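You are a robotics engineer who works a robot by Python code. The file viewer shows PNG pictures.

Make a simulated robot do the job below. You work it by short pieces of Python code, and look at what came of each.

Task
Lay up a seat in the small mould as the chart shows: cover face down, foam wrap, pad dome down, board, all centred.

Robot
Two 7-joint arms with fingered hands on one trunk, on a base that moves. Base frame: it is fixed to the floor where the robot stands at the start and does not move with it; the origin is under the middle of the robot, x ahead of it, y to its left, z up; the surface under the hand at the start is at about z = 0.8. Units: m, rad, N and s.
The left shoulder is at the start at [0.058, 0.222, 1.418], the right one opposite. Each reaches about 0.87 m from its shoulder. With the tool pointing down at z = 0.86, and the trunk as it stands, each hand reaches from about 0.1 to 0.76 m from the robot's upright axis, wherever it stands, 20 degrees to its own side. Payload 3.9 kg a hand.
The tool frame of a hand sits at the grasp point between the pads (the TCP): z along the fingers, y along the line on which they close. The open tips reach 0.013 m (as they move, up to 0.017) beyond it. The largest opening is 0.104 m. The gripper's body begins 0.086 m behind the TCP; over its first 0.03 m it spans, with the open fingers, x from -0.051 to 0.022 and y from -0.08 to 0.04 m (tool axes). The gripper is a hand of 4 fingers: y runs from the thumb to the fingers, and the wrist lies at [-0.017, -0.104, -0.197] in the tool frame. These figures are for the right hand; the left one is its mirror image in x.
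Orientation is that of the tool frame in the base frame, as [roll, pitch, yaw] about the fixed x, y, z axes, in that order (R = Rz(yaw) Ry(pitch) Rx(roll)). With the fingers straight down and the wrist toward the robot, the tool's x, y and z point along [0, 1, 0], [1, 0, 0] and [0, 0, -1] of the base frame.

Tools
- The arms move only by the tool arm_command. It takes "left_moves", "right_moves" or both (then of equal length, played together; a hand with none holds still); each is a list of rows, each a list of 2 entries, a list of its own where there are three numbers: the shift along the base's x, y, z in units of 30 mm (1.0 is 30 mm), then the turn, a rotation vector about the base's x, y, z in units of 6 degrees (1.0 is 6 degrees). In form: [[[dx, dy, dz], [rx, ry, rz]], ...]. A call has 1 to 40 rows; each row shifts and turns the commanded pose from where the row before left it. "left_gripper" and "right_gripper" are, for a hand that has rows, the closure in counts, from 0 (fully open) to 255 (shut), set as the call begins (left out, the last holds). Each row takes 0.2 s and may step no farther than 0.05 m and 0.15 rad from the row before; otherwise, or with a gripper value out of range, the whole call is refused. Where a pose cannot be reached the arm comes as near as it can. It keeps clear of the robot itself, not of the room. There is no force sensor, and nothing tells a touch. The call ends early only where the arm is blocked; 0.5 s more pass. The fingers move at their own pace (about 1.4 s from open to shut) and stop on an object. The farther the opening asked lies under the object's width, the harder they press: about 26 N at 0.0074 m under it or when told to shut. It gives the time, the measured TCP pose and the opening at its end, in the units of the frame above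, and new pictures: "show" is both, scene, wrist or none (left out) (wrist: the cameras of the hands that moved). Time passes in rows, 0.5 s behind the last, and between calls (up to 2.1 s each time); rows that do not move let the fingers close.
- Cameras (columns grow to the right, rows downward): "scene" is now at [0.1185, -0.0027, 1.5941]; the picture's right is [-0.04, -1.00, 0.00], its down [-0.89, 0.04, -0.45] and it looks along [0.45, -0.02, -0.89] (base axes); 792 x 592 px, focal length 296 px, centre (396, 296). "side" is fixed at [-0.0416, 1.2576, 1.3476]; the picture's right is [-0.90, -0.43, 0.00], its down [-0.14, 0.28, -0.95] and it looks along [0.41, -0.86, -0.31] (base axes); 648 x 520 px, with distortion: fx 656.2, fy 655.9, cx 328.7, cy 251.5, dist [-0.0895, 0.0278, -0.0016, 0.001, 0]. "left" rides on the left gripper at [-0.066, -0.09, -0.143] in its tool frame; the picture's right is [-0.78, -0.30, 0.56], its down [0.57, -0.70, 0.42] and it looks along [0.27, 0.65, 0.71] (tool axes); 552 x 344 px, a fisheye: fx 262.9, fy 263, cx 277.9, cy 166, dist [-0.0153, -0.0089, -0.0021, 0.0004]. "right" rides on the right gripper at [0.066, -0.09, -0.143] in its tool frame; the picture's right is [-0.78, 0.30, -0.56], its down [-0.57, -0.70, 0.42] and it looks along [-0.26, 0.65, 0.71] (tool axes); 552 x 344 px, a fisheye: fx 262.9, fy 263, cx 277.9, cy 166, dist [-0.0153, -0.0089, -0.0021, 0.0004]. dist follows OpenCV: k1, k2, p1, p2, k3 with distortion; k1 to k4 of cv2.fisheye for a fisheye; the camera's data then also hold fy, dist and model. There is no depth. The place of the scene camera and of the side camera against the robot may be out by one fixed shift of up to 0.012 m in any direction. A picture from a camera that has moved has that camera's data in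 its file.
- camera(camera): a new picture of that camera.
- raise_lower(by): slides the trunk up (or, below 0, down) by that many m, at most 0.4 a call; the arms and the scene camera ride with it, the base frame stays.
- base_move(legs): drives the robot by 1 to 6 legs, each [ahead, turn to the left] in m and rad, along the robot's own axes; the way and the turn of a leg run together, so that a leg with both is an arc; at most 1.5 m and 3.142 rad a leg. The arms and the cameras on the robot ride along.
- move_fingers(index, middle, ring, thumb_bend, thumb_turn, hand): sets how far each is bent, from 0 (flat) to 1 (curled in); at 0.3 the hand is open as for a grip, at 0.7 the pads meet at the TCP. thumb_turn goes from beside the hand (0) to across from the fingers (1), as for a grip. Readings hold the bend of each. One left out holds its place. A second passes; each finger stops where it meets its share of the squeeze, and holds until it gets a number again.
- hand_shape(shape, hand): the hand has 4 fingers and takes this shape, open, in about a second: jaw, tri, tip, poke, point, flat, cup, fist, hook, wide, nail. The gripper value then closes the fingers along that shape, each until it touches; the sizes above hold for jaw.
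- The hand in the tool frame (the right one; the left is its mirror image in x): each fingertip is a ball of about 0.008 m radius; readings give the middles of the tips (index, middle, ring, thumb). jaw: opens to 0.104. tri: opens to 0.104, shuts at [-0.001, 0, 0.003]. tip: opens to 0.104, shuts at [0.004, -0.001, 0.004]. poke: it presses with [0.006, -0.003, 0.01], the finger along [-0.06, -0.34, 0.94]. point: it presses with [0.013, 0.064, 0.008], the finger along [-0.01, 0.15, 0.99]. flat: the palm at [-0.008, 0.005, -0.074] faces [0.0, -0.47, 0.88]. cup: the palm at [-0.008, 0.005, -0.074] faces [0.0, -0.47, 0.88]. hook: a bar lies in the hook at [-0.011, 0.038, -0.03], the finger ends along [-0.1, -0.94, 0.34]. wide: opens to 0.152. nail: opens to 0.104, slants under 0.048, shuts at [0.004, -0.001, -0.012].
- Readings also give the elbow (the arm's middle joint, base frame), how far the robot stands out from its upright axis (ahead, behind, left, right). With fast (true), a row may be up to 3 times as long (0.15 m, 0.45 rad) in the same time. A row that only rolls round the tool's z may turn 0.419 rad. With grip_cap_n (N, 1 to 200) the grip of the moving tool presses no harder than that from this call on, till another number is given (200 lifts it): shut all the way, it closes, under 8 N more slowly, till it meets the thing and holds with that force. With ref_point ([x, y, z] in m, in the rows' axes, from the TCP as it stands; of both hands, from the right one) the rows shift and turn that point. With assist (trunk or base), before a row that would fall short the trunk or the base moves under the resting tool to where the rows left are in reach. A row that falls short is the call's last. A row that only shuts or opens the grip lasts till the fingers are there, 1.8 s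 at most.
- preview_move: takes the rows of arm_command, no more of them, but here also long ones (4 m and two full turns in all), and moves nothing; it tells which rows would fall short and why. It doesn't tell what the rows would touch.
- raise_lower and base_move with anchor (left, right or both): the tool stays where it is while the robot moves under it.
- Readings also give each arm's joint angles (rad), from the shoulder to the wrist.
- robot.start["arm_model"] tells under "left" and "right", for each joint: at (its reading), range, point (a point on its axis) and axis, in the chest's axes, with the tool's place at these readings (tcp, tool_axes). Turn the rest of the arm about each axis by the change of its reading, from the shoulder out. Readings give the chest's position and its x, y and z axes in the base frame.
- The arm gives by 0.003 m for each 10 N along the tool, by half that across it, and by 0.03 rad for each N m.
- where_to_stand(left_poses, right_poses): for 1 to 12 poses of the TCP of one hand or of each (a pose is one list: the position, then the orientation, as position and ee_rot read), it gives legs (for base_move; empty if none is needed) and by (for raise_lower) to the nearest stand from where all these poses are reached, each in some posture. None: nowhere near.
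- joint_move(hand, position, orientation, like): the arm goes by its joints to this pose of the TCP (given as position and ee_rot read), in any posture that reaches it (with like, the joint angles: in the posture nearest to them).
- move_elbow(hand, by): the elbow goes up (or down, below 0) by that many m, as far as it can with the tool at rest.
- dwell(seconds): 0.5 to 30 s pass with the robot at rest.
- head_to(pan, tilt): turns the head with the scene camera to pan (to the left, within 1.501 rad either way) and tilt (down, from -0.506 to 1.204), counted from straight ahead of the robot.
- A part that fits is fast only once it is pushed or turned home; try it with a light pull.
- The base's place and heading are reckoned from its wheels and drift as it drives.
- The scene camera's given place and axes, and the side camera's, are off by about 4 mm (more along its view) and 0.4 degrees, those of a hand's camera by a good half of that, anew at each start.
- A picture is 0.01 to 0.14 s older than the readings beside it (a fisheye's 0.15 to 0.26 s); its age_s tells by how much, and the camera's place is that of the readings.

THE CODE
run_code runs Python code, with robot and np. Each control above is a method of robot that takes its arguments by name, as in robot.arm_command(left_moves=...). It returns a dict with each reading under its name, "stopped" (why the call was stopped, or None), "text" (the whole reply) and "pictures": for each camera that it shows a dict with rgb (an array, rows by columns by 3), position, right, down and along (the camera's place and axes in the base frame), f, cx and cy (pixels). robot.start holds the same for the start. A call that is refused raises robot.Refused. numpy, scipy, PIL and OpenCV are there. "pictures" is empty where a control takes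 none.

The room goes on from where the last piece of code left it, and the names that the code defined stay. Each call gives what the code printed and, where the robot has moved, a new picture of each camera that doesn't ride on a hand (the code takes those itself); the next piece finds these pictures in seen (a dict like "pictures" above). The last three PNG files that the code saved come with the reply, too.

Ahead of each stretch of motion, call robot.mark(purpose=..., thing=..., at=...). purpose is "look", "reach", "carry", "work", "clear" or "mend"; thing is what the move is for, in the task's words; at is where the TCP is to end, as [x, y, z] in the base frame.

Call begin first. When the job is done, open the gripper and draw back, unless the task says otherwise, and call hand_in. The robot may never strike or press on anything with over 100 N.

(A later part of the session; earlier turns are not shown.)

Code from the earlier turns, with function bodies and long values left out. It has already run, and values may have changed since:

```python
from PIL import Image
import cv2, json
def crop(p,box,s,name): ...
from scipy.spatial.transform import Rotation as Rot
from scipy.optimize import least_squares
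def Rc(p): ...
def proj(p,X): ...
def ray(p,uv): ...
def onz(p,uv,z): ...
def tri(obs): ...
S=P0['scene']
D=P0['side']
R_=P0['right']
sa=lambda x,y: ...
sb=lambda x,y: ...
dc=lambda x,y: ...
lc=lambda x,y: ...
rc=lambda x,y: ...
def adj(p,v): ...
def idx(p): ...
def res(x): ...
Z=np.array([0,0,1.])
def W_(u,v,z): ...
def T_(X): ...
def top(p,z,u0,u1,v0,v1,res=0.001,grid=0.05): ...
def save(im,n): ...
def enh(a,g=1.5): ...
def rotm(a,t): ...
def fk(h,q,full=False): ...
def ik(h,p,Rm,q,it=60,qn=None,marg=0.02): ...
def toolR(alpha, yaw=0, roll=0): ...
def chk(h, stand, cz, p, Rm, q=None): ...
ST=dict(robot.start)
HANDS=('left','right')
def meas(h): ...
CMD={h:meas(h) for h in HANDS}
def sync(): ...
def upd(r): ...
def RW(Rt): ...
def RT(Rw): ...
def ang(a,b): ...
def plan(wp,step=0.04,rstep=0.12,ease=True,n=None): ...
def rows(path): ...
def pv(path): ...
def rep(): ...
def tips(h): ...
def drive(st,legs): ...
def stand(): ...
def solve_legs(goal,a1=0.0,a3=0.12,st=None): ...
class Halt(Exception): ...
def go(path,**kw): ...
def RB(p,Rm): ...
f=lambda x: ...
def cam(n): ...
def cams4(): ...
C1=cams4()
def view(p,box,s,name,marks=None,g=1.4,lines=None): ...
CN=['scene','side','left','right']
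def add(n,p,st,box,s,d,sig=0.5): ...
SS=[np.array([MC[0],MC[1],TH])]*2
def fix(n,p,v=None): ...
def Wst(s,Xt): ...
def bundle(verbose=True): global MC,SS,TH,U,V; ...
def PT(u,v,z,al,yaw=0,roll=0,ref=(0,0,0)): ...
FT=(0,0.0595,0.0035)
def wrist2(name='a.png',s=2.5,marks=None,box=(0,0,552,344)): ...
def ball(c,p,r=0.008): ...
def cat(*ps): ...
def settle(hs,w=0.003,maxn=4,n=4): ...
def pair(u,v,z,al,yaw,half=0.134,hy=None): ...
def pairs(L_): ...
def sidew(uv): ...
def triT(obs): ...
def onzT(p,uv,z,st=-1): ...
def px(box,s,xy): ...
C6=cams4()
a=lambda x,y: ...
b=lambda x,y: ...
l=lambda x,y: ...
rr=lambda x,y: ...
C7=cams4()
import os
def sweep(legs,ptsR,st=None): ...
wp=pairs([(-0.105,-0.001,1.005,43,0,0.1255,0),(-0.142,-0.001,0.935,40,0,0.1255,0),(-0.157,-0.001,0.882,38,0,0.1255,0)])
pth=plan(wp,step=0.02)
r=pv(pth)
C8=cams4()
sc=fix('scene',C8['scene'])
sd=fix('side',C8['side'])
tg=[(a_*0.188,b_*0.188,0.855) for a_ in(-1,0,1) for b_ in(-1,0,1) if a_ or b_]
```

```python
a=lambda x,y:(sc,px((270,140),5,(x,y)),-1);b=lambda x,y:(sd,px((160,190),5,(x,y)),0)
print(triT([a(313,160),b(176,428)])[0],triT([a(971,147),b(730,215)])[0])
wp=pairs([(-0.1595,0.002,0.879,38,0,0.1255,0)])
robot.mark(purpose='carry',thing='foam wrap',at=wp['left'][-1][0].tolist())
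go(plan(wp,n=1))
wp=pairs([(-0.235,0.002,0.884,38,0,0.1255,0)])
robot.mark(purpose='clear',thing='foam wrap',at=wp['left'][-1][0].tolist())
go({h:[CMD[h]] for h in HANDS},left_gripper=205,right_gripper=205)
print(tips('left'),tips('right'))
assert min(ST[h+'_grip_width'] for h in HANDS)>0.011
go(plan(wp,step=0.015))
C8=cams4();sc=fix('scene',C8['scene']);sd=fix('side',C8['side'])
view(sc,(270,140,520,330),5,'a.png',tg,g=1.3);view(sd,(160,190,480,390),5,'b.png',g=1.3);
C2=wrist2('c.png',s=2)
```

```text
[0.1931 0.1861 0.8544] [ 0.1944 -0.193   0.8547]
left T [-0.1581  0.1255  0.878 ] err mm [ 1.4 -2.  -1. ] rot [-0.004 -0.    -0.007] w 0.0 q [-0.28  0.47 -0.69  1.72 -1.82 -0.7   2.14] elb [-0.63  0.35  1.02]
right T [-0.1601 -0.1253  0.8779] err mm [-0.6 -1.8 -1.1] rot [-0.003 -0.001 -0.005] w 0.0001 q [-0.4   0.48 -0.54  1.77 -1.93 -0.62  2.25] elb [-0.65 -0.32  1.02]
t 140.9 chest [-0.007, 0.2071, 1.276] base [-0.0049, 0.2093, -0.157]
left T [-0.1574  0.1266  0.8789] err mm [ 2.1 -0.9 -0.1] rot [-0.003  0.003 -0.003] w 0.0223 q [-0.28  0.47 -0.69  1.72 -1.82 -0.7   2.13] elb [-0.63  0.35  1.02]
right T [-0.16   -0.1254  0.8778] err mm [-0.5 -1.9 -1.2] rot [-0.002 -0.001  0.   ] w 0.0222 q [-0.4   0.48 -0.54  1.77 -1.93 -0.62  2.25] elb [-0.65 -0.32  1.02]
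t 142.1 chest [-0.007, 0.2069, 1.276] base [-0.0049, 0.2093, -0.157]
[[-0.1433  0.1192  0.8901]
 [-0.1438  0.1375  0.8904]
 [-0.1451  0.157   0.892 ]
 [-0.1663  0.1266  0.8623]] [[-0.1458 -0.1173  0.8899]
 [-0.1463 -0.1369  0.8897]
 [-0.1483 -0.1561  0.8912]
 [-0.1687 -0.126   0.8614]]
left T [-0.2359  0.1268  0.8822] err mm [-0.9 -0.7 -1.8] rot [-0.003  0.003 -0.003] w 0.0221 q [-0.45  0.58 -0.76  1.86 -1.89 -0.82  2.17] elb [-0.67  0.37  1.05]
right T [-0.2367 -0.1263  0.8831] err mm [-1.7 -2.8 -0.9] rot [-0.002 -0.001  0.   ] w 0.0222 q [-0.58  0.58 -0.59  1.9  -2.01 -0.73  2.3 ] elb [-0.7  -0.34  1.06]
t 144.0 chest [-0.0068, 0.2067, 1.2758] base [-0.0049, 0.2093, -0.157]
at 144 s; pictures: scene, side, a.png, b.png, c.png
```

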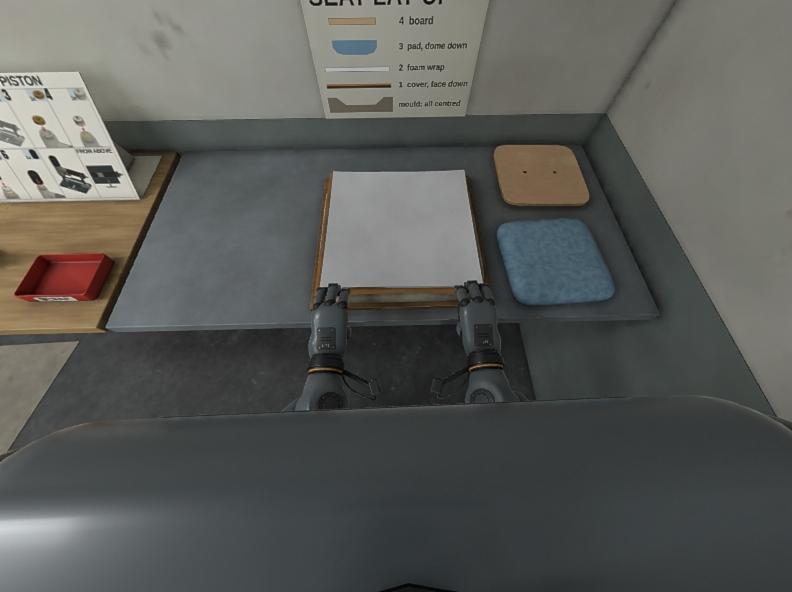

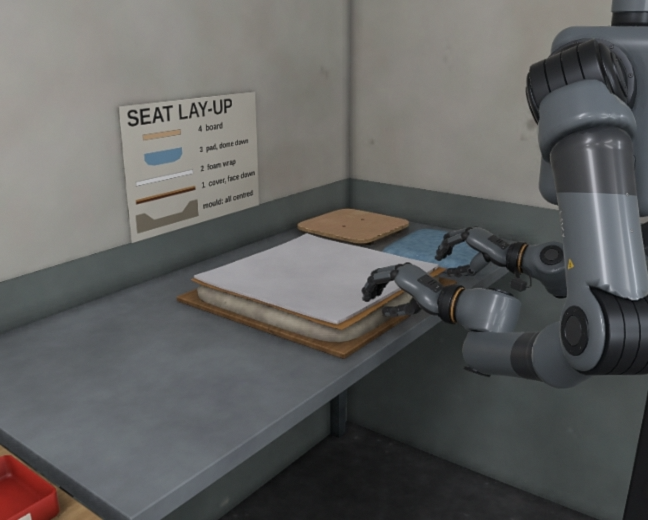

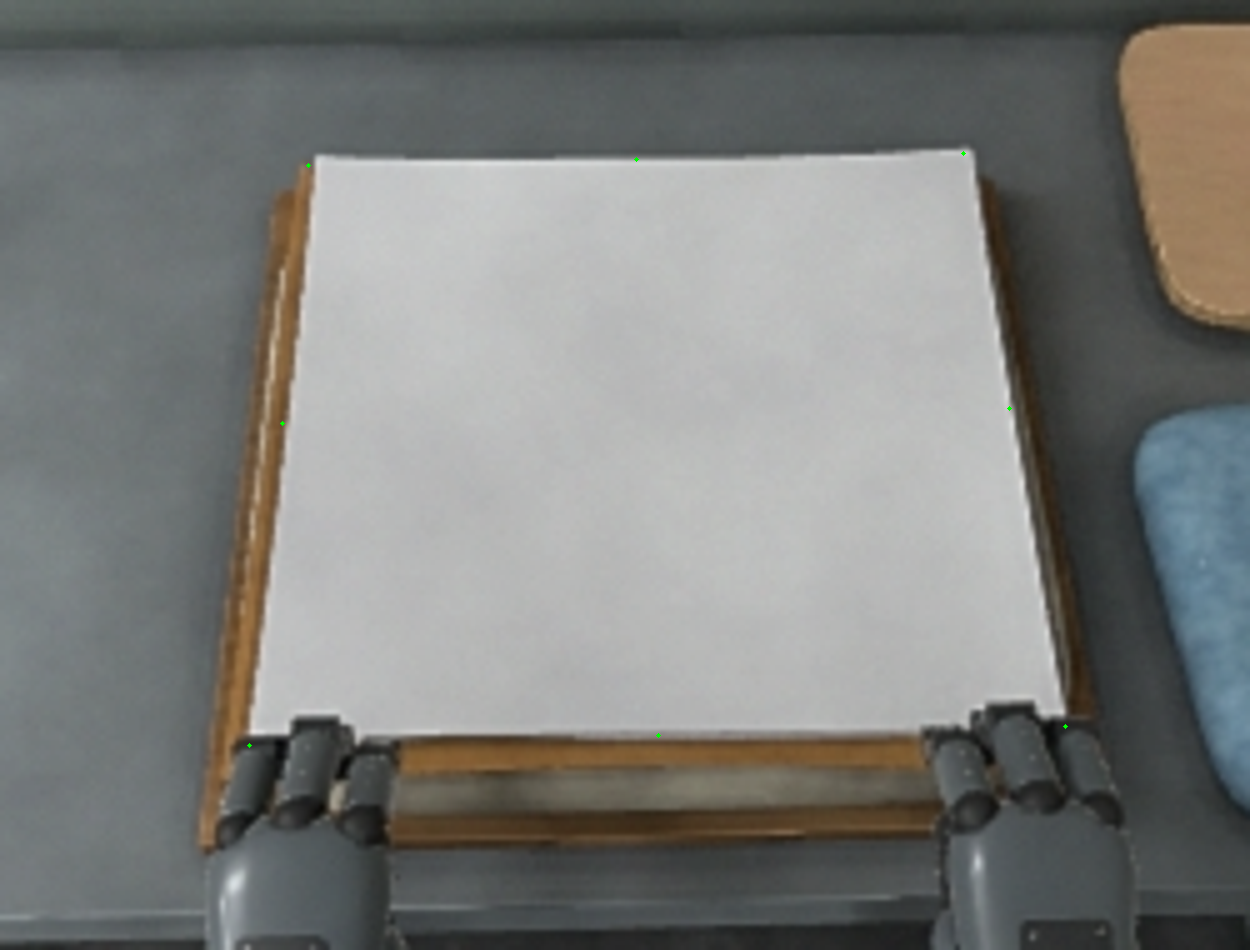

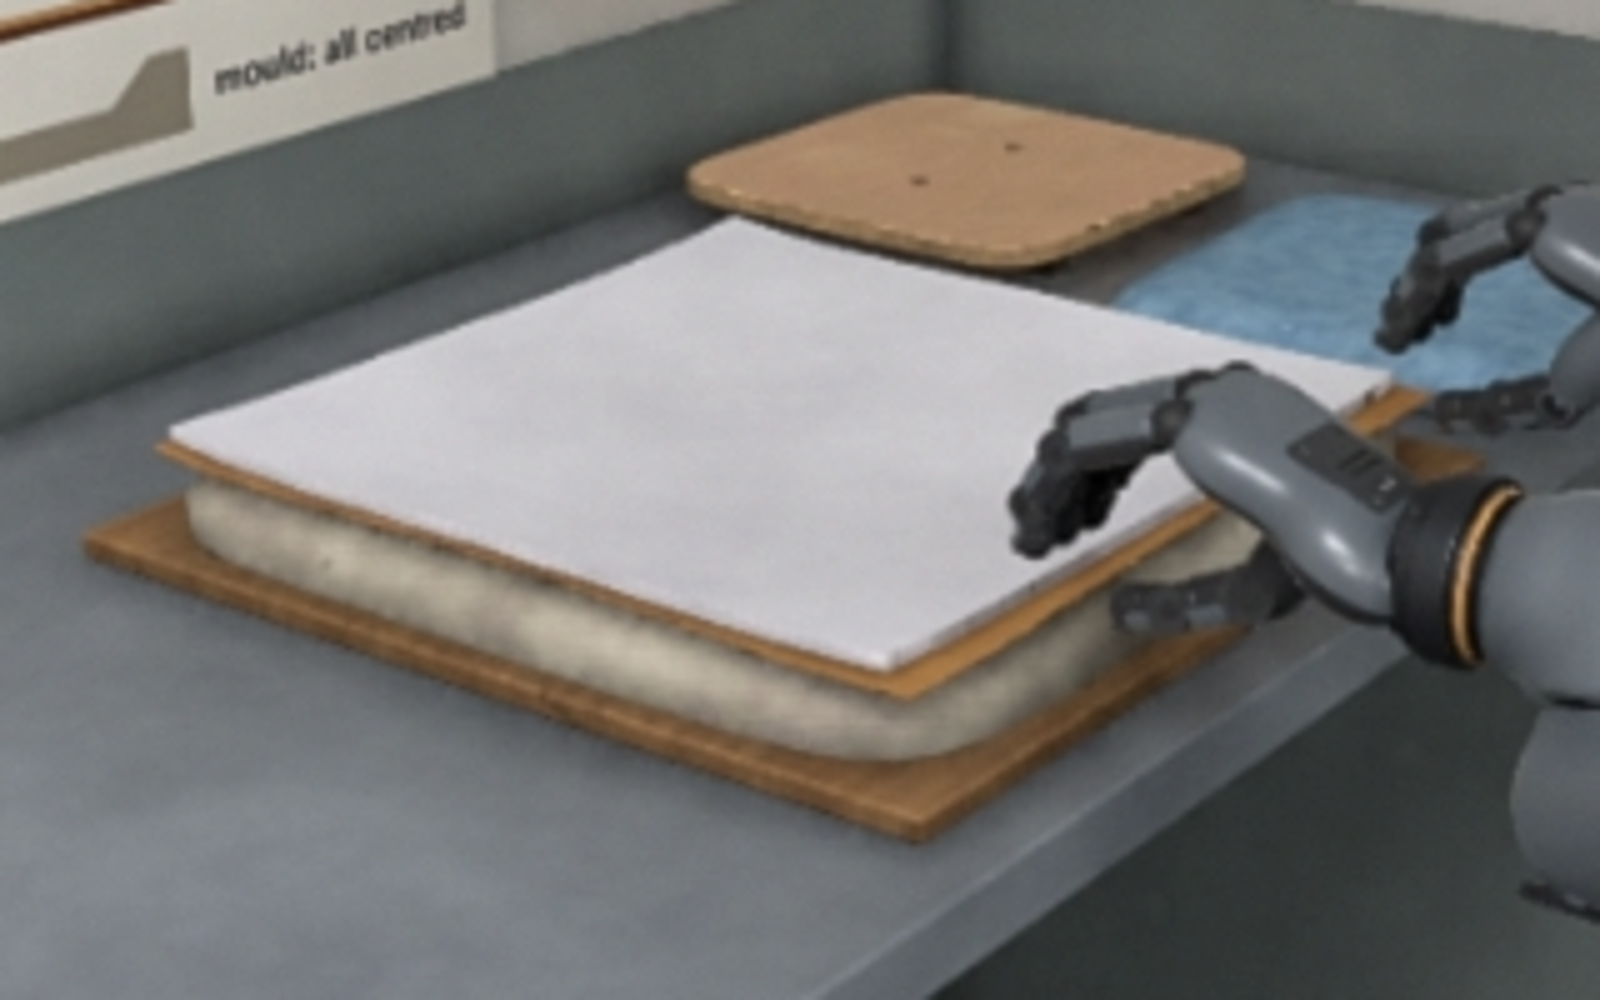

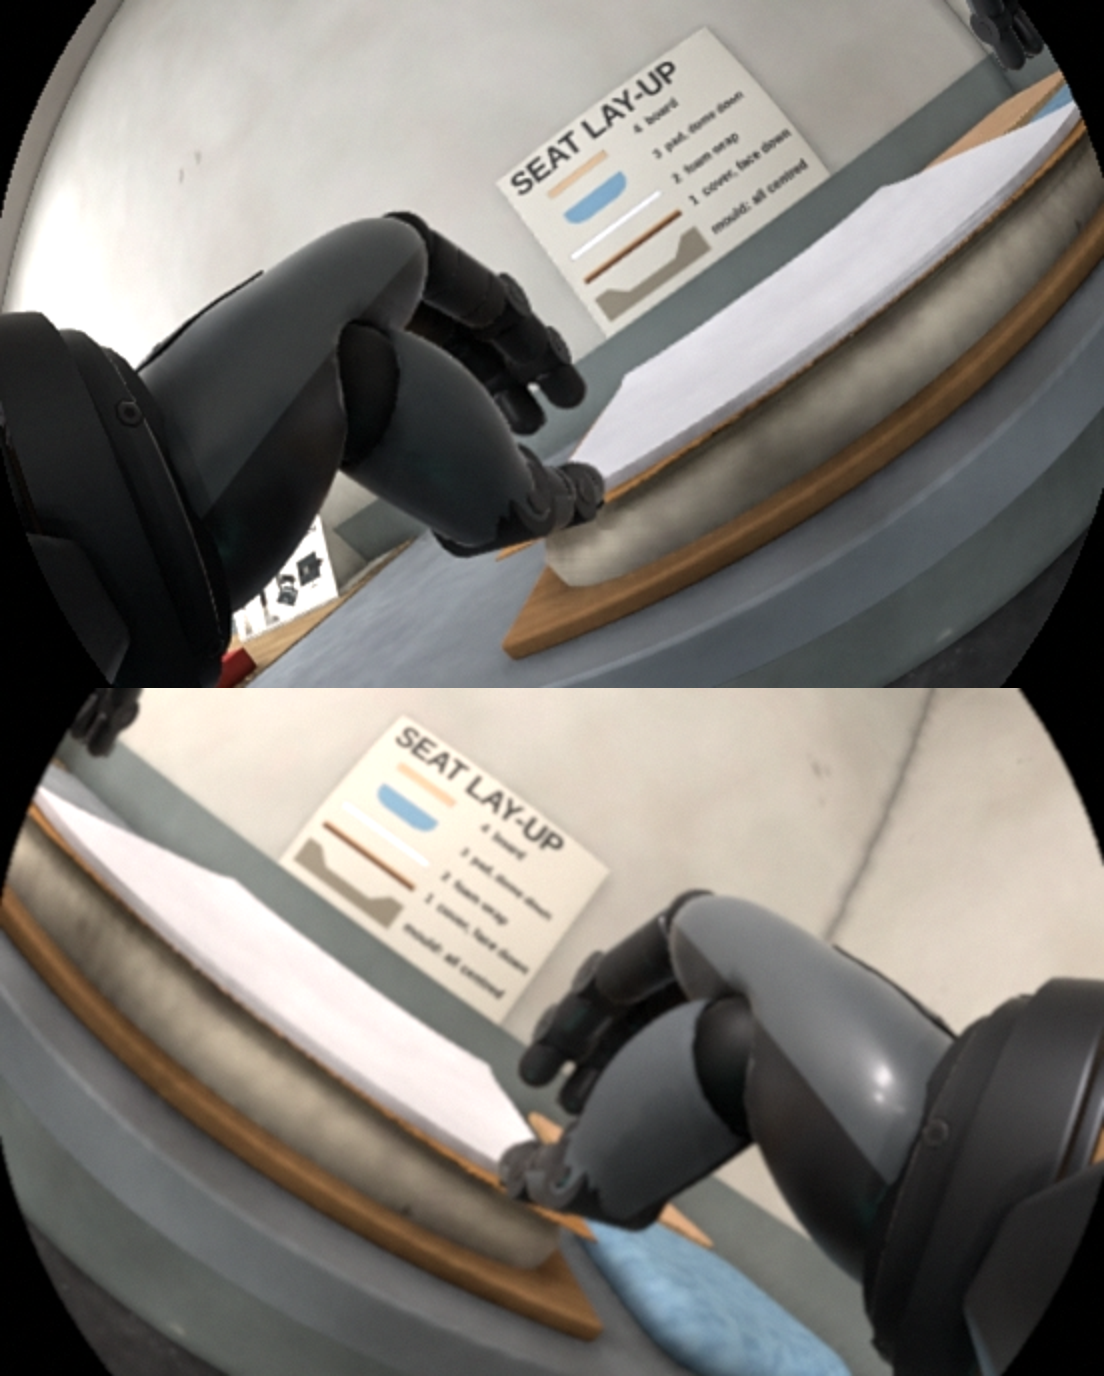

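```python
a=lambda x,y:(sc,px((270,140),5,(x,y)),-1);b=lambda x,y:(sd,px((160,190),5,(x,y)),0)
cs=[triT([a(316,155),b(170,428)])[0],triT([a(973,149),b(735,214)])[0],triT([a(249,742),b(885,656)])[0],triT([a(1066,722),b(1390,374)])[0]]
print(np.array(cs),np.mean(cs,0))
def inT(p,st):
    s=SS[st];Rm=rotm(Z,-s[2]);q=dict(p);q['position']=Rm@(p['position']-np.array([s[0],s[1],0]))
    for a_ in('right','down','along'):q[a_]=Rm@p[a_]
    return q
def contour(p,kind,seed,s=4):
    im=cv2.resize(p['rgb'],None,fx=s,fy=s,interpolation=cv2.INTER_CUBIC).astype(float)
    f=(im[...,2]-im[...,0]) if kind=='pad' else (im[...,0]-im[...,2])
    uv=(proj(p,seed)[0]+0.5)*s;x,y=int(uv[0]),int(uv[1])
    return im,f,(x,y)
def sil(p,kind,seed,s=4,frac=0.45):
    im,f,(x,y)=contour(p,kind,seed,s);f=cv2.GaussianBlur(f,(0,0),1.5)
    fi=np.median(f[y-20:y+20,x-20:x+20]);bg=4 if kind=='pad' else -4
    m=(f>bg+(fi-bg)*frac).astype(np.uint8);n,lab=cv2.connectedComponents(m);m=(lab==lab[y,x]).astype(np.uint8)
    c=max(cv2.findContours(m,cv2.RETR_EXTERNAL,cv2.CHAIN_APPROX_NONE)[0],key=len)[:,0,:]
    return (c+0.5)/s-0.5
def rsq(a,r,n=7):
    t=np.linspace(0,np.pi/2,n);o=[]
    for k in range(4):
        c=np.array([[1,1],[-1,1],[-1,-1],[1,-1]][k])*(a-r);o.append(c+r*np.stack([np.cos(t+k*np.pi/2),np.sin(t+k*np.pi/2)],1))
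    return np.vstack(o)
from scipy.spatial import ConvexHull
def hull_res(p,Xs,c):
    uv=proj(p,Xs);h=ConvexHull(uv);return (c@h.equations[:,:2].T+h.equations[:,2]).max(1)
def padpts(x,prof=None):
    u,v,yaw,a,r,H,ins,h0=x[:8];o=[]
    for t in np.linspace(0,np.pi/2,7):
        d=ins*(1-np.cos(t));z=h0+(H-h0)*np.sin(t)
        o.append(np.c_[rsq(a-d,max(r-d*0.6,0.005)),np.full(28,z)])
    o.append(np.c_[rsq(a-0.001,r),np.full(28,0.003)]);o.append(np.c_[rsq(a-0.004,r-0.003),np.full(28,0.0)])
    return np.vstack(o)@rotm(Z,yaw).T+np.array([u,v,0.799])
views=[(inT(fix('scene',S),0),0),(inT(fix('scene',C1['scene']),1),1),(inT(fix('scene',C6['scene']),3),3),(inT(fix('scene',C8['scene']),-1),-1),(inT(fix('side',D),0),0)]
pc=[(p,sil(p,'pad',[-0.09,-0.39,0.82],frac=0.35)[::8]) for p,_ in views]
def fr(x): return np.concatenate([hull_res(p,padpts(x),c)*(3 if p.get('model') else 1) for p,c in pc])
so=least_squares(fr,[-0.093,-0.39,0.04,0.123,0.04,0.03,0.04,0.008],loss='cauchy',f_scale=0.7,x_scale=0.01);PAD=so.x;print('pad',PAD,np.median(np.abs(so.fun)))
def brdpts(x):
    u,v,yaw,a,r,zt,th=x[:7]
    return np.vstack([np.c_[rsq(a,r),np.full(28,z)] for z in(zt,zt-th)])@rotm(Z,yaw).T+np.array([u,v,0])
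views2=views[:4]+[(inT(fix('side',C6['side']),0),0),(inT(fix('side',C8['side']),0),0),(inT(fix('scene',C7['scene']),4),0)]
views2.pop(4)
bc=[(p,sil(p,'brd',[0.18,-0.43,0.826],frac=0.45)[::8]) for p,_ in views2]
def fb(x): return np.concatenate([hull_res(p,brdpts(x),c)*(2 if p.get('model') else 1) for p,c in bc]+[[(x[5]-0.8256)/0.0003]])
so=least_squares(fb,[0.21,-0.43,-0.03,0.122,0.04,0.826,0.01],loss='cauchy',f_scale=0.7,x_scale=0.01);BRD=so.x;print('board',BRD,np.median(np.abs(so.fun)))
def viewT(p,box,s,marks,g=1.4):
    im=np.array(Image.fromarray(enh(p['rgb'],g)).crop(box).resize((int((box[2]-box[0])*s),int((box[3]-box[1])*s)),Image.BICUBIC))
    for q in (proj(p,marks)+0.5-np.array(box[:2]))*s: cv2.circle(im,(int(q[0]),int(q[1])),1,(255,0,0),-1)
    return im
mk=np.vstack([padpts(PAD),brdpts(BRD)])
save(viewT(views[4][0],(285,195,535,300),7,mk),'a.png');save(viewT(views[3][0],(480,130,640,320),5,mk),'b.png');save(viewT(inT(fix('right',R_),0),(0,50,300,344),3.5,mk),'c.png')
```

```text
[[ 0.1984  0.1849  0.8529]
 [ 0.1915 -0.1936  0.8555]
 [-0.1824  0.1898  0.8525]
 [-0.1831 -0.19    0.8504]] [ 0.0061 -0.0022  0.8528]
pad [-0.0919 -0.3955  0.0519  0.126   0.0423  0.0402  0.1016  0.0143] 0.38895767104196466
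board [ 0.2117 -0.4308 -0.0312  0.1254  0.0422  0.8236  0.0107] 0.25649711375653794
at 144 s; pictures: a.png, b.png, c.png
```

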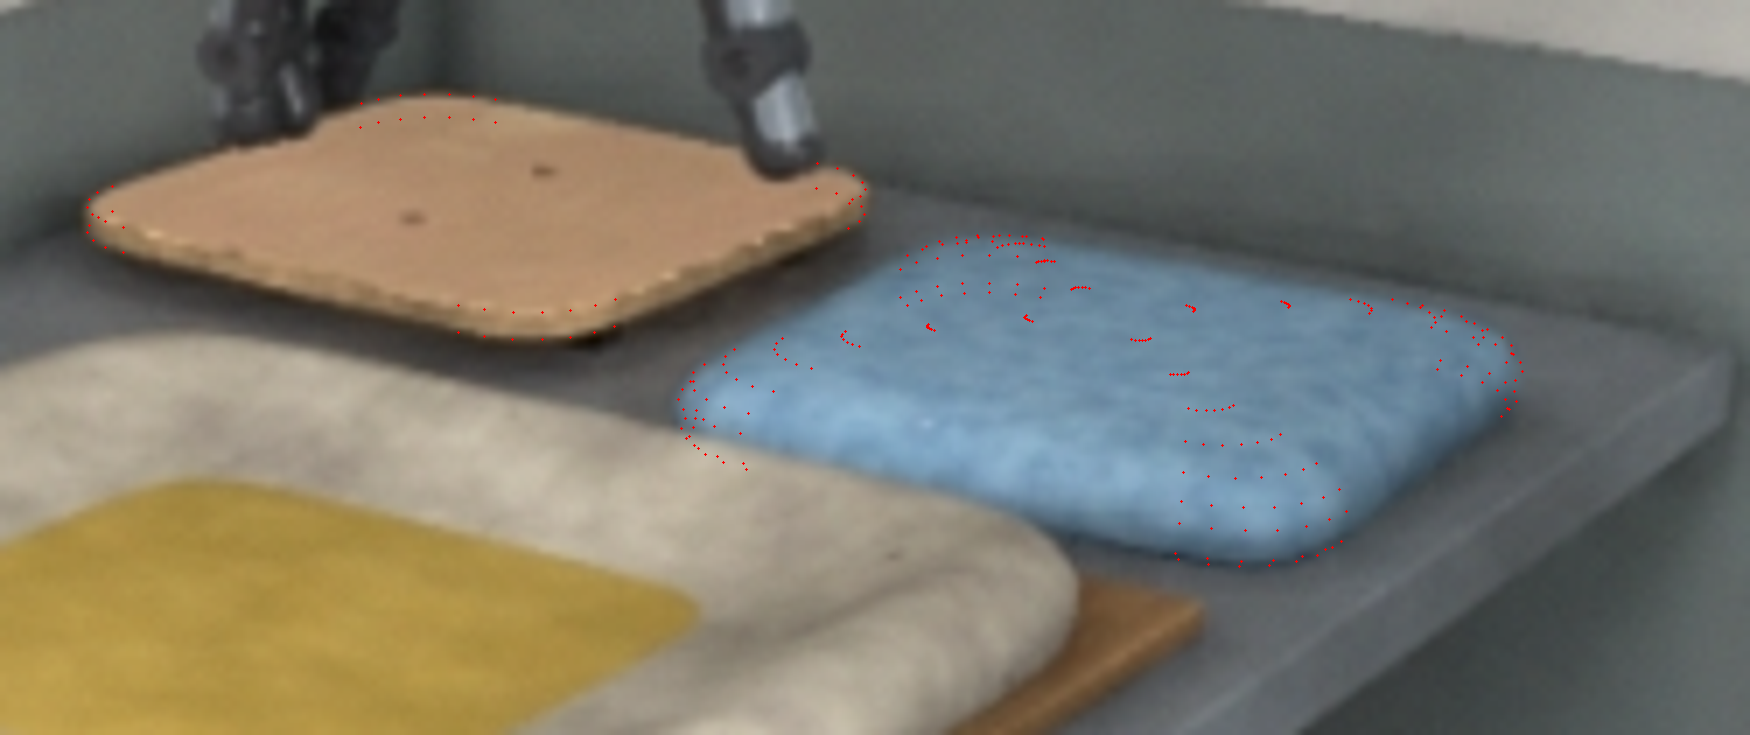

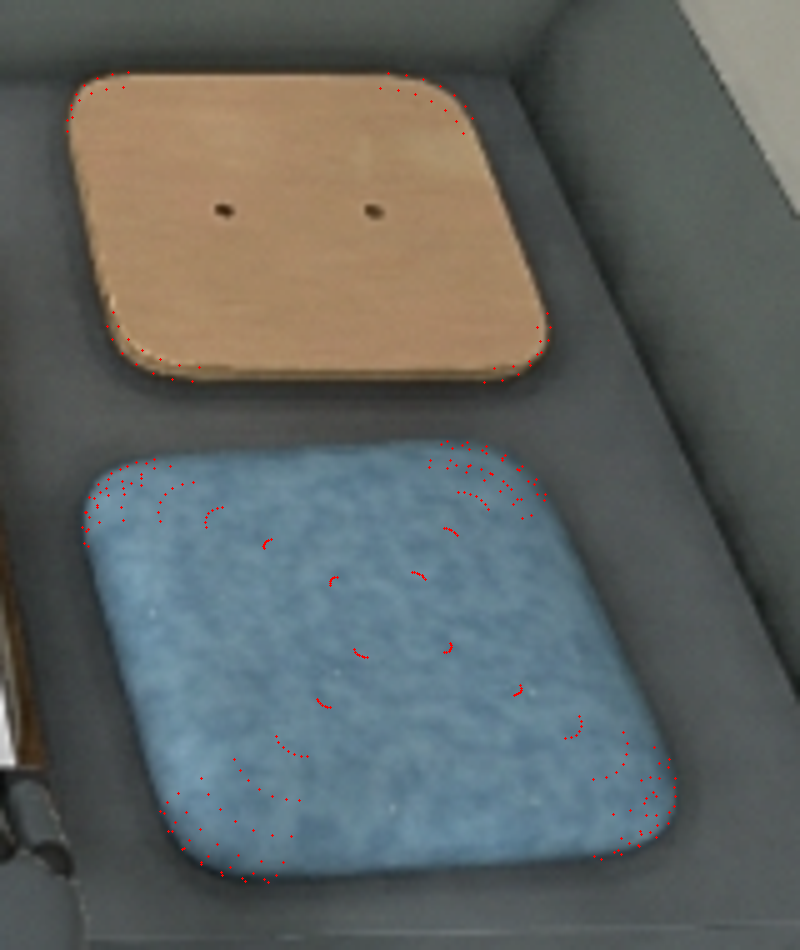

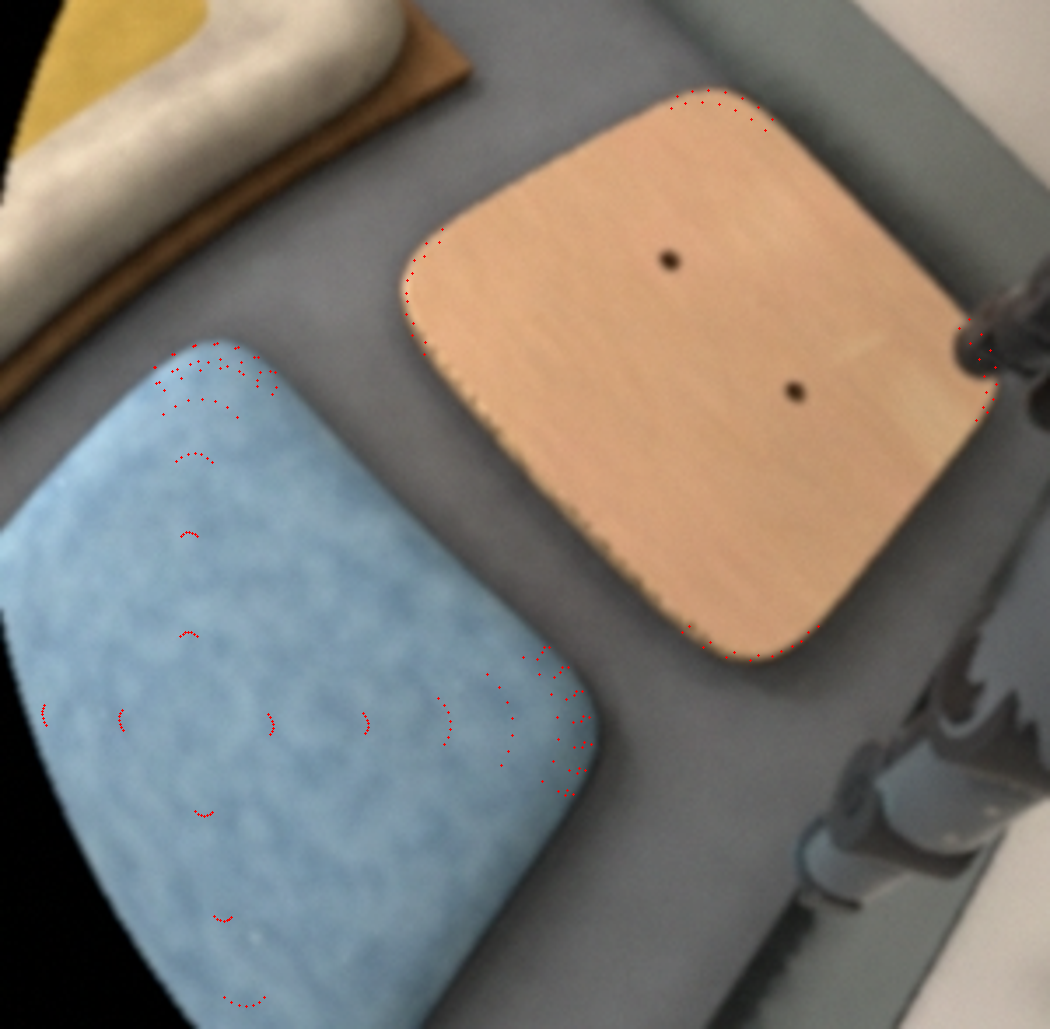

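```python
# wall: corner of the painted band, from two stands
s6=inT(fix('scene',C6['scene']),3);s8=inT(fix('scene',C8['scene']),-1);s0=inT(fix('scene',S),0);s1=inT(fix('scene',C1['scene']),1);d0=inT(fix('side',D),0)
print('band corner',tri([(s6,np.array([589.5,118.5])),(s8,np.array([606.5,113.])),(s0,np.array([583.5,192.5])),(d0,np.array([350.,178.5]))]))
def simulate(h,st,cz,poses,q,n=8,verbose=True):
    out=[]
    for i in range(len(poses)):
        if i==0: seq=[poses[0]]
        else:
            (p0,R0),(p1,R1)=poses[i-1],poses[i];rv=Rot.from_matrix(R1@R0.T).as_rotvec()
            seq=[(p0+(p1-p0)*f,Rot.from_rotvec(rv*f).as_matrix()@R0) for f in np.linspace(0,1,n+1)[1:]]
        worst=0
        for p,Rm in seq:
            Rb=rotm(Z,np.radians(st[2]));pc=Rb.T@(np.array(p)-np.array([st[0],st[1],cz]))
            qn=q.copy();qn[1]=0.4;qn[2]=-0.5
            q,e,P=ik(h,pc,Rb.T@Rm,q,it=30,qn=qn);worst=max(worst,e)
        el=Rb@P[3]+np.array([st[0],st[1],cz])
        if verbose: print(i,q.round(2),round(worst,3),'elbow',el.round(2))
    return q
def PL(u,v,z,al,yaw=0,roll=0,ref=(0,0,0)):
    Rt=toolR(al,yaw,roll);return (np.array([u,v,z])-Rt@np.array(ref),Rt)
st=stand();q=np.array(ST['right_joint angles']);p,Rm=meas('right')
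q=simulate('right',st,1.276,[(T_(p),RT(Rm)),PL(-0.15,-0.3,0.95,80),PL(0.045,-0.39,0.813,110,ref=FT),PL(-0.06,-0.39,0.813,110,ref=FT),PL(-0.2,-0.39,0.95,70,-8),PL(-0.33,-0.37,0.95,5,-15)],q)
for sg in(1,-1):
    print('roll sign',sg)
    simulate('right',st,1.15,[PL(-0.33,-0.37,0.825,5,-15),PL(-0.275,-0.39,0.815,0,-15),PL(-0.2,-0.35,0.98,0,-10),PL(-0.08,-0.28,1.05,0,0,sg*60),PL(-0.05,-0.16,1.05,0,10,sg*120),PL(-0.085,0,0.97,10,15,sg*180),PL(-0.085,0,0.89,14,15,sg*180),PL(-0.15,-0.015,0.88,40,15,sg*180)],q)
```

```text
band corner (array([ 0.3737, -0.6423,  0.896 ]), array([ 0.6667,  0.4736, -0.6065,  0.3945,  0.3033,  0.3267, -0.9483, -1.0038]))
0 [-0.47  0.72 -0.74  1.89 -1.84 -0.88  2.24] 0.0 elbow [-0.66 -0.37  1.07]
1 [-0.38  1.23 -0.23  2.3   0.24 -0.79  1.03] 0.0 elbow [-0.6  -0.47  1.18]
2 [ 0.51  0.77 -0.43  1.16  0.84 -1.18  0.17] 0.0 elbow [-0.39 -0.38  1.11]
3 [ 0.1   0.89 -0.27  1.66  0.8  -1.22  0.3 ] 0.0 elbow [-0.5  -0.42  1.09]
4 [-0.62  0.43  0.18  2.34  0.31 -0.76  0.24] 0.0 elbow [-0.71 -0.32  1.05]
5 [-0.92  0.18 -0.07  1.87  0.31  1.16 -0.1 ] 0.0 elbow [-0.78 -0.23  1.09]
roll sign 1
0 [-0.93  0.25 -0.11  1.88  0.38  1.18 -0.15] 0.0 elbow [-0.78 -0.24  0.96]
1 [-0.71  0.45 -0.2   1.75  0.61  1.28 -0.3 ] 0.0 elbow [-0.73 -0.31  0.94]
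2 [-0.74  0.33 -0.03  2.28  0.57  0.71 -0.34] 0.0 elbow [-0.74 -0.28  0.93]
3 [-0.25  0.3  -0.07  2.44  2.02  0.8  -0.93] 0.0 elbow [-0.6  -0.28  0.88]
4 [ 0.05  0.02 -0.16  2.42  2.57  1.32 -0.75] 0.0 elbow [-0.51 -0.2   0.86]
5 [ 0.02 -0.38 -0.25  2.27  2.84  1.59 -0.24] 0.005 elbow [-0.52 -0.09  0.88]
6 [-0.13 -0.38 -0.25  2.16  2.84  1.43 -0.27] 0.013 elbow [-0.56 -0.09  0.88]
7 [ 0.04 -0.38 -0.22  2.18  2.72  1.99 -0.27] 0.02 elbow [-0.52 -0.09  0.89]
roll sign -1
0 [-0.93  0.25 -0.11  1.88  0.38  1.18 -0.15] 0.0 elbow [-0.78 -0.24  0.96]
1 [-0.71  0.45 -0.2   1.75  0.61  1.28 -0.3 ] 0.0 elbow [-0.73 -0.31  0.94]
2 [-0.74  0.33 -0.03  2.28  0.57  0.71 -0.34] 0.0 elbow [-0.74 -0.28  0.93]
3 [-0.35  0.78  0.06  2.11 -0.18  0.39 -0.12] 0.0 elbow [-0.62 -0.41  0.95]
4 [ 0.18  1.52 -0.36  2.09 -1.04  0.21  0.44] 0.0 elbow [-0.5  -0.49  1.13]
5 [ 1.09  0.94 -1.01  2.14 -2.39  1.36  1.15] 0.0 elbow [-0.31 -0.37  1.11]
6 [ 1.11  0.9  -1.22  2.04 -2.44  1.23  1.23] 0.0 elbow [-0.3  -0.36  1.1 ]
7 [ 1.16  0.9  -1.2   1.98 -1.94  1.42  1.06] 0.0 elbow [-0.29 -0.36  1.12]
at 144 s; pictures: none, as the robot has not moved
```

```python
FM=(-0.011,0.0595,0.003)
st=stand();q=np.array(ST['right_joint angles'])
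for q0 in (np.array([-0.9,0.25,-0.1,1.9,0.4,1.2,-0.15]),np.array([-0.9,0.25,-0.1,1.9,-2.6,-1.2,2.85])):
    print('branch',q0[5])
    simulate('right',st,1.17,[PL(-0.34,-0.375,0.815,-8,-12),PL(-0.277,-0.39,0.815,-8,-12),PL(-0.2,-0.36,0.98,-5,0),PL(-0.10,-0.30,1.04,0,20,60),PL(-0.04,-0.2,1.04,0,50,120),PL(-0.01,-0.1,0.98,10,76,180),PL(0,-0.085,0.89,20,78,180),PL(-0.015,-0.15,0.88,42,78,180)],q0)
wp={'right':[PT(-0.19,-0.22,0.97,62,-5),PT(-0.07,-0.35,0.975,92,-5),PT(0.052,-0.389,0.958,110,0,ref=FM)],
    'left':[PT(-0.22,0.16,0.96,50,0),PT(-0.17,0.23,1.04,68,-5),PT(-0.13,0.27,1.08,78,-10)]}
pth=plan(wp,step=0.035);r=pv(pth)
```

```text
branch 1.2
0 [-0.72  0.32 -0.16  1.53  0.4   1.57 -0.11] 0.0 elbow [-0.73 -0.27  0.95]
1 [-0.57  0.38 -0.19  1.48  0.49  1.49 -0.16] 0.0 elbow [-0.69 -0.3   0.93]
2 [-0.67  0.48 -0.02  2.07  0.49  0.94 -0.08] 0.0 elbow [-0.72 -0.32  0.96]
3 [-0.35 -0.2   0.08  2.34  0.38 -0.12  0.63] 0.0 elbow [-0.62 -0.15  0.89]
4 [-0.06  0.32  0.    2.32  0.43 -0.96  1.98] 0.0 elbow [-0.54 -0.29  0.89]
5 [ 0.52  0.72 -0.22  1.82  1.41 -1.48  2.48] 0.0 elbow [-0.38 -0.37  1.  ]
6 [ 0.59  0.73 -0.47  1.68  1.31 -1.4   2.43] 0.0 elbow [-0.37 -0.36  1.01]
7 [ 0.7   0.88 -0.64  1.72  1.23 -1.59  2.54] 0.0 elbow [-0.36 -0.39  1.05]
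branch -1.2
0 [-0.52  0.86 -0.57  1.29 -2.12 -1.9   2.98] 0.006 elbow [-0.66 -0.4   0.99]
1 [-0.33  0.91 -0.68  1.22 -1.99 -1.86  2.98] 0.005 elbow [-0.62 -0.42  0.98]
2 [-0.45  1.37 -0.47  1.8  -1.82 -1.57  2.92] 0.0 elbow [-0.6  -0.48  1.11]
3 [-0.43  0.74 -0.04  2.06 -1.57 -0.59  2.98] 0.108 elbow [-0.64 -0.39  0.97]
4 [-0.06  0.33 -0.    2.32  0.43 -0.95  1.99] 0.012 elbow [-0.54 -0.3   0.9 ]
5 [ 0.52  0.72 -0.22  1.82  1.41 -1.48  2.48] 0.0 elbow [-0.38 -0.37  1.  ]
6 [ 0.59  0.73 -0.47  1.68  1.31 -1.4   2.43] 0.0 elbow [-0.37 -0.36  1.01]
7 [ 0.7   0.88 -0.64  1.72  1.23 -1.59  2.54] 0.0 elbow [-0.36 -0.39  1.05]
13 rows: left hand would fall short: row 9, 10, 11, 12 (row 9: joint 4 at its end (1 is at the shoulder); short by 0.021 m and 0.052 rad; another posture of the arm reaches the last pose; with assist the robot looks for a place from which the rows are in reach)
left fingertips at the last pose, as now bent (base frame): [[0.543, 0.357, 1.079], [0.549, 0.375, 1.079], [0.556, 0.394, 1.082], [0.511, 0.377, 1.072]]
right fingertips at the last pose, as now bent (base frame): [[0.558, -0.285, 0.971], [0.555, -0.304, 0.971], [0.552, -0.324, 0.973], [0.523, -0.287, 0.984]]
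at 144 s; pictures: scene, side
```

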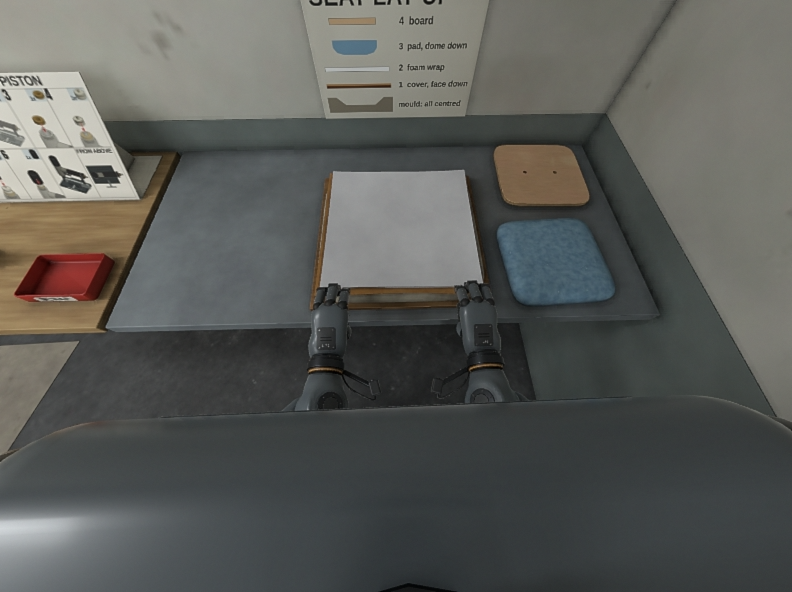

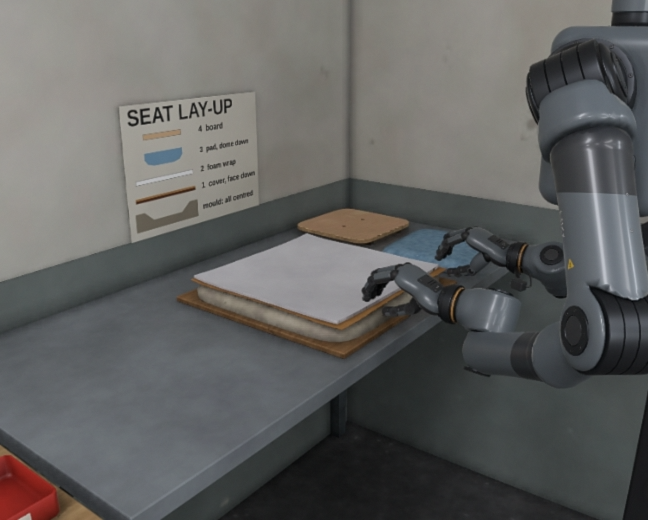

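```python
wp['left']=[PT(-0.19,0.16,0.96,50,0),PT(-0.11,0.22,1.04,64,-5),PT(-0.04,0.26,1.08,75,-10)]
pth=plan(wp,step=0.035);r=pv(pth)
assert 'every row is in reach' in r
robot.mark(purpose='reach',thing='pad',at=PT(0.052,-0.389,0.812,110,0,ref=FM)[0].tolist())
go(pth,right_gripper=0,left_gripper=0)
r=upd(robot.raise_lower(by=-0.10));sync();rep();print(tips('right'),ST['stands out'])
C9={n:fix(n,cam(n)) for n in CN}
mk=np.vstack([padpts(PAD),brdpts(BRD)])
save(viewT(inT(C9['right'],-1),(0,0,552,344),3,mk),'a.png')
```

```text
13 rows: every row is in reach
left fingertips at the last pose, as now bent (base frame): [[0.63, 0.332, 1.08], [0.636, 0.349, 1.08], [0.642, 0.368, 1.083], [0.598, 0.351, 1.072]]
right fingertips at the last pose, as now bent (base frame): [[0.558, -0.285, 0.971], [0.555, -0.304, 0.971], [0.552, -0.324, 0.973], [0.523, -0.287, 0.984]]
left T [-0.0373  0.2601  1.0794] err mm [ 2.7  0.1 -0.6] rot [-0.002  0.001  0.001] w 0.0953 q [ 0.27  0.92 -0.3   2.18  0.56 -1.16  0.6 ] elb [-0.47  0.46  1.11]
right T [-0.0029 -0.3801  0.9798] err mm [ 0.  -2.1 -1.4] rot [ 0.004 -0.002 -0.002] w 0.1039 q [ 0.62  0.99 -0.44  1.43  1.03 -1.42  0.31] elb [-0.38 -0.42  1.16]
t 147.6 chest [-0.0076, 0.2072, 1.2742] base [-0.0049, 0.2093, -0.157]
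left T [-0.0381  0.2611  0.9804] err mm [0. 0. 0.] rot [0. 0. 0.] w 0.0953 q [ 0.27  0.92 -0.3   2.18  0.56 -1.15  0.61] elb [-0.47  0.47  1.01]
right T [-0.0033 -0.3799  0.8823] err mm [0. 0. 0.] rot [0. 0. 0.] w 0.1039 q [ 0.62  0.99 -0.45  1.43  1.03 -1.41  0.32] elb [-0.39 -0.42  1.06]
t 149.5 chest [-0.0072, 0.2076, 1.1765] base [-0.0049, 0.2093, -0.157]
[[ 0.0515 -0.3683  0.8597]
 [ 0.0522 -0.391   0.8586]
 [ 0.0532 -0.4148  0.8622]
 [-0.0595 -0.3801  0.9019]] [0.705, 0.239, 0.524, 0.515]
at 150 s; pictures: scene, side, a.png
```

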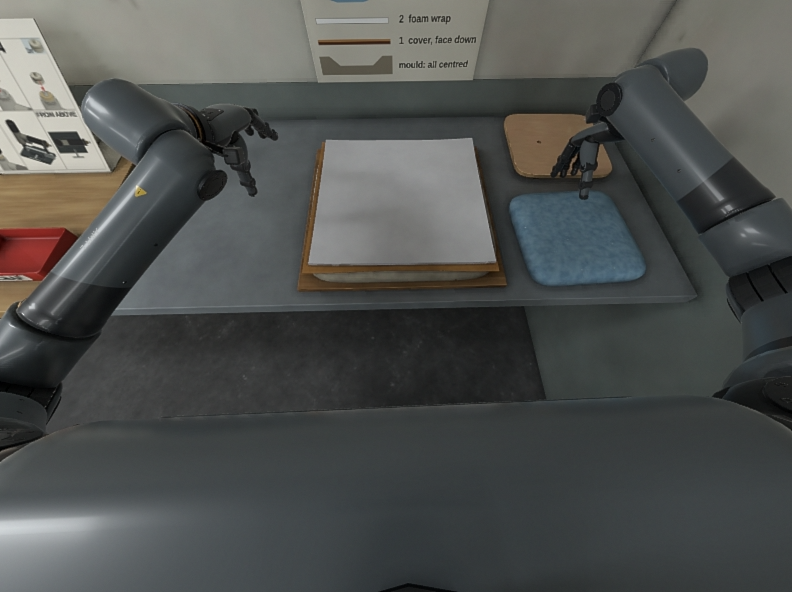

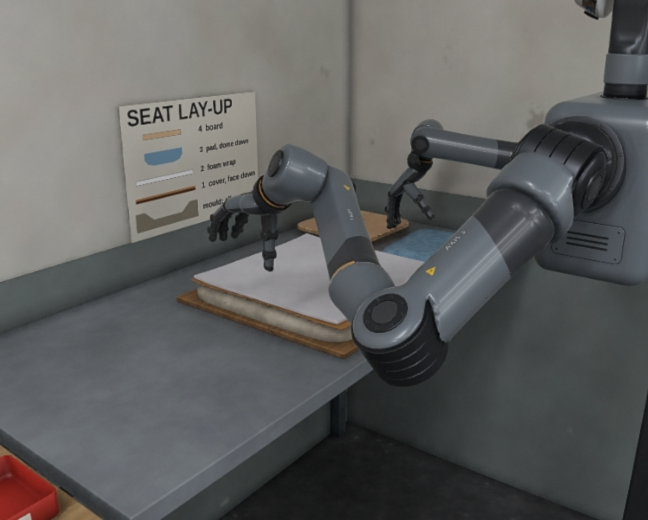

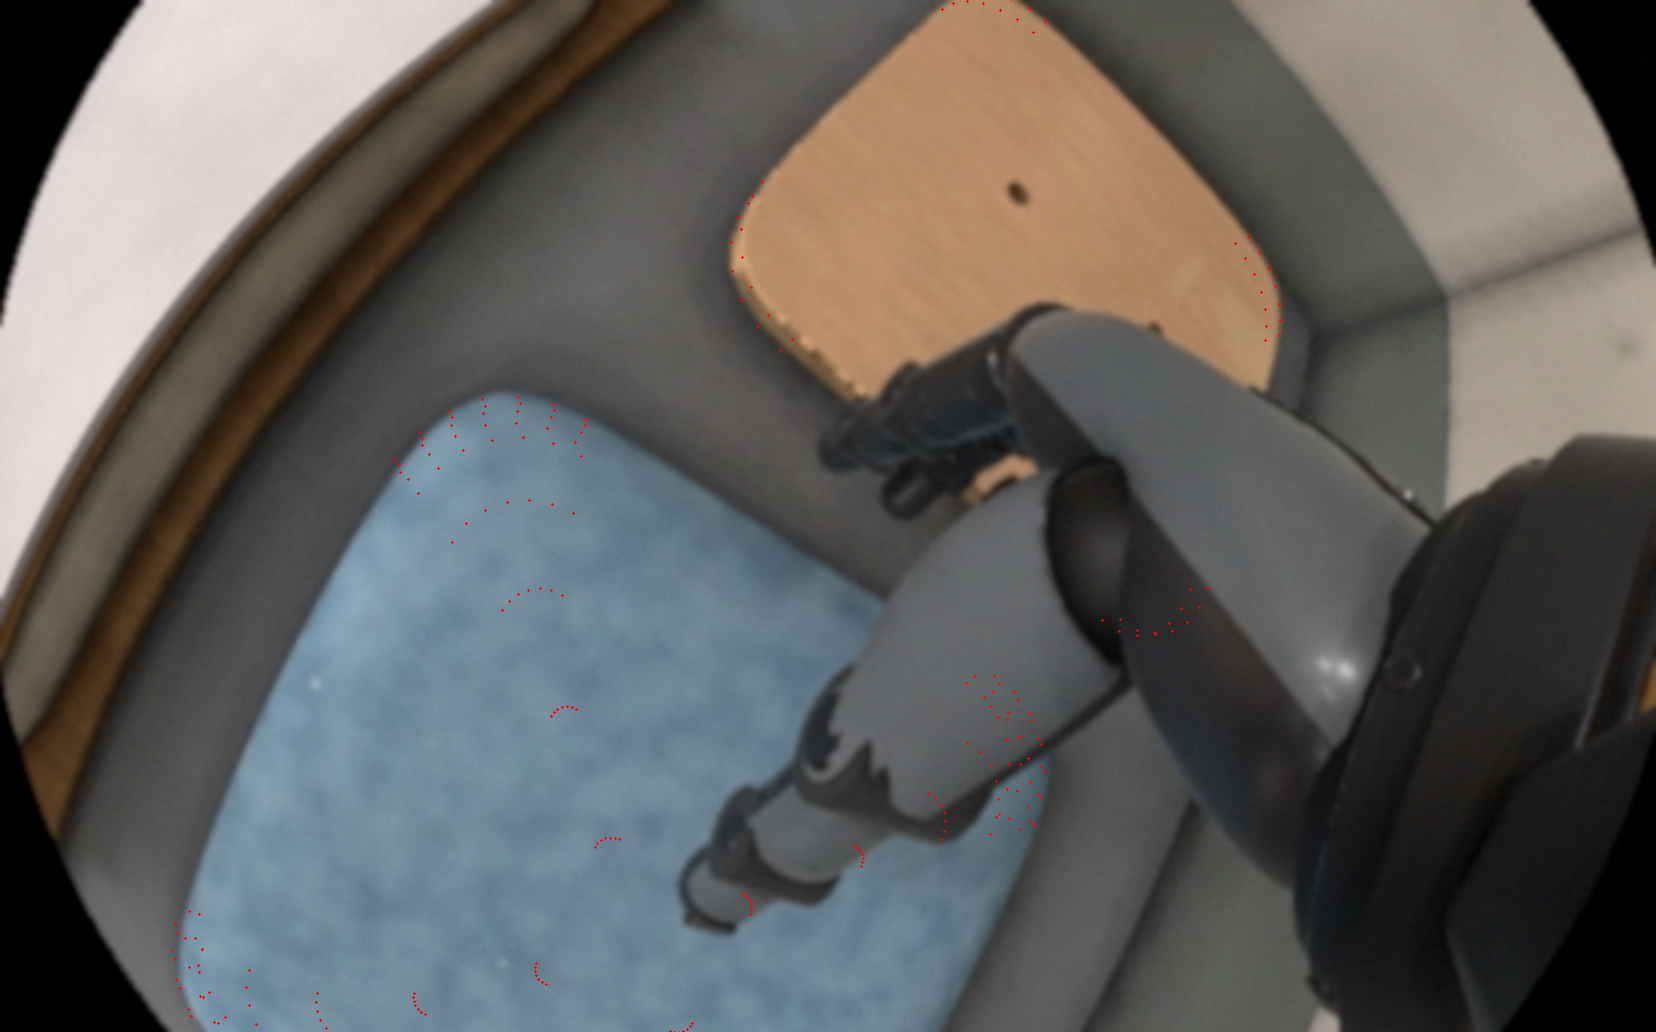

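```python
wp={'right':[PT(0.052,-0.389,0.822,110,0,ref=FM),PT(0.046,-0.389,0.812,110,0,ref=FM),PT(0.0,-0.389,0.812,110,0,ref=FM),PT(-0.060,-0.389,0.812,110,0,ref=FM)]}
pth=plan(wp,step=0.016);r=pv(pth)
assert 'every row is in reach' in r
robot.mark(purpose='work',thing='pad',at=wp['right'][-1][0].tolist())
go(pth);print(tips('right'))
C9={n:fix(n,cam(n)) for n in CN}
def fitpad(views,x0,seed):
    pc=[(p,sil(p,'pad',seed,frac=0.35)[::8]) for p in views]
    f=lambda x:np.concatenate([hull_res(p,padpts(np.r_[x,PAD[3:]]),c) for p,c in pc])
    so=least_squares(f,x0,loss='cauchy',f_scale=0.5,x_scale=0.01);return np.r_[so.x,PAD[3:]]
PAD2=fitpad([inT(C9['scene'],-1)],[-0.194,-0.395,0.04],[-0.25,-0.39,0.82]);print(PAD2)
mk=padpts(PAD2)
save(viewT(inT(C9['right'],-1),(0,0,552,344),2.5,mk),'a.png')
save(viewT(inT(C9['scene'],-1),(480,170,700,350),5,mk),'b.png')
save(viewT(inT(C9['side'],0),(380,180,600,330),6,mk[:1]),'c.png')
```

```text
11 rows: every row is in reach
right fingertips at the last pose, as now bent (base frame): [[0.487, -0.267, 0.81], [0.484, -0.29, 0.809], [0.481, -0.314, 0.813], [0.375, -0.26, 0.853]]
left T [-0.0386  0.2614  0.9784] err mm [-0.5  0.3 -2. ] rot [-0.001  0.002 -0.001] w 0.0953 q [ 0.27  0.92 -0.3   2.18  0.56 -1.15  0.61] elb [-0.47  0.47  1.01]
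right T [-0.1139 -0.3768  0.8332] err mm [ 1.   1.2 -2. ] rot [-0.004 -0.003  0.001] w 0.1039 q [ 0.14  1.14 -0.28  1.87  1.   -1.31  0.46] elb [-0.49 -0.46  1.06]
t 154.9 chest [-0.0069, 0.2077, 1.1765] base [-0.0049, 0.2093, -0.157]
[[-0.0591 -0.3652  0.8106]
 [-0.0583 -0.3879  0.8096]
 [-0.0572 -0.4114  0.8122]
 [-0.1701 -0.3769  0.8528]]
[-0.1737 -0.504   0.1656  0.126   0.0423  0.0402  0.1016  0.0143]
at 156 s; pictures: scene, side, a.png, b.png, c.png
```

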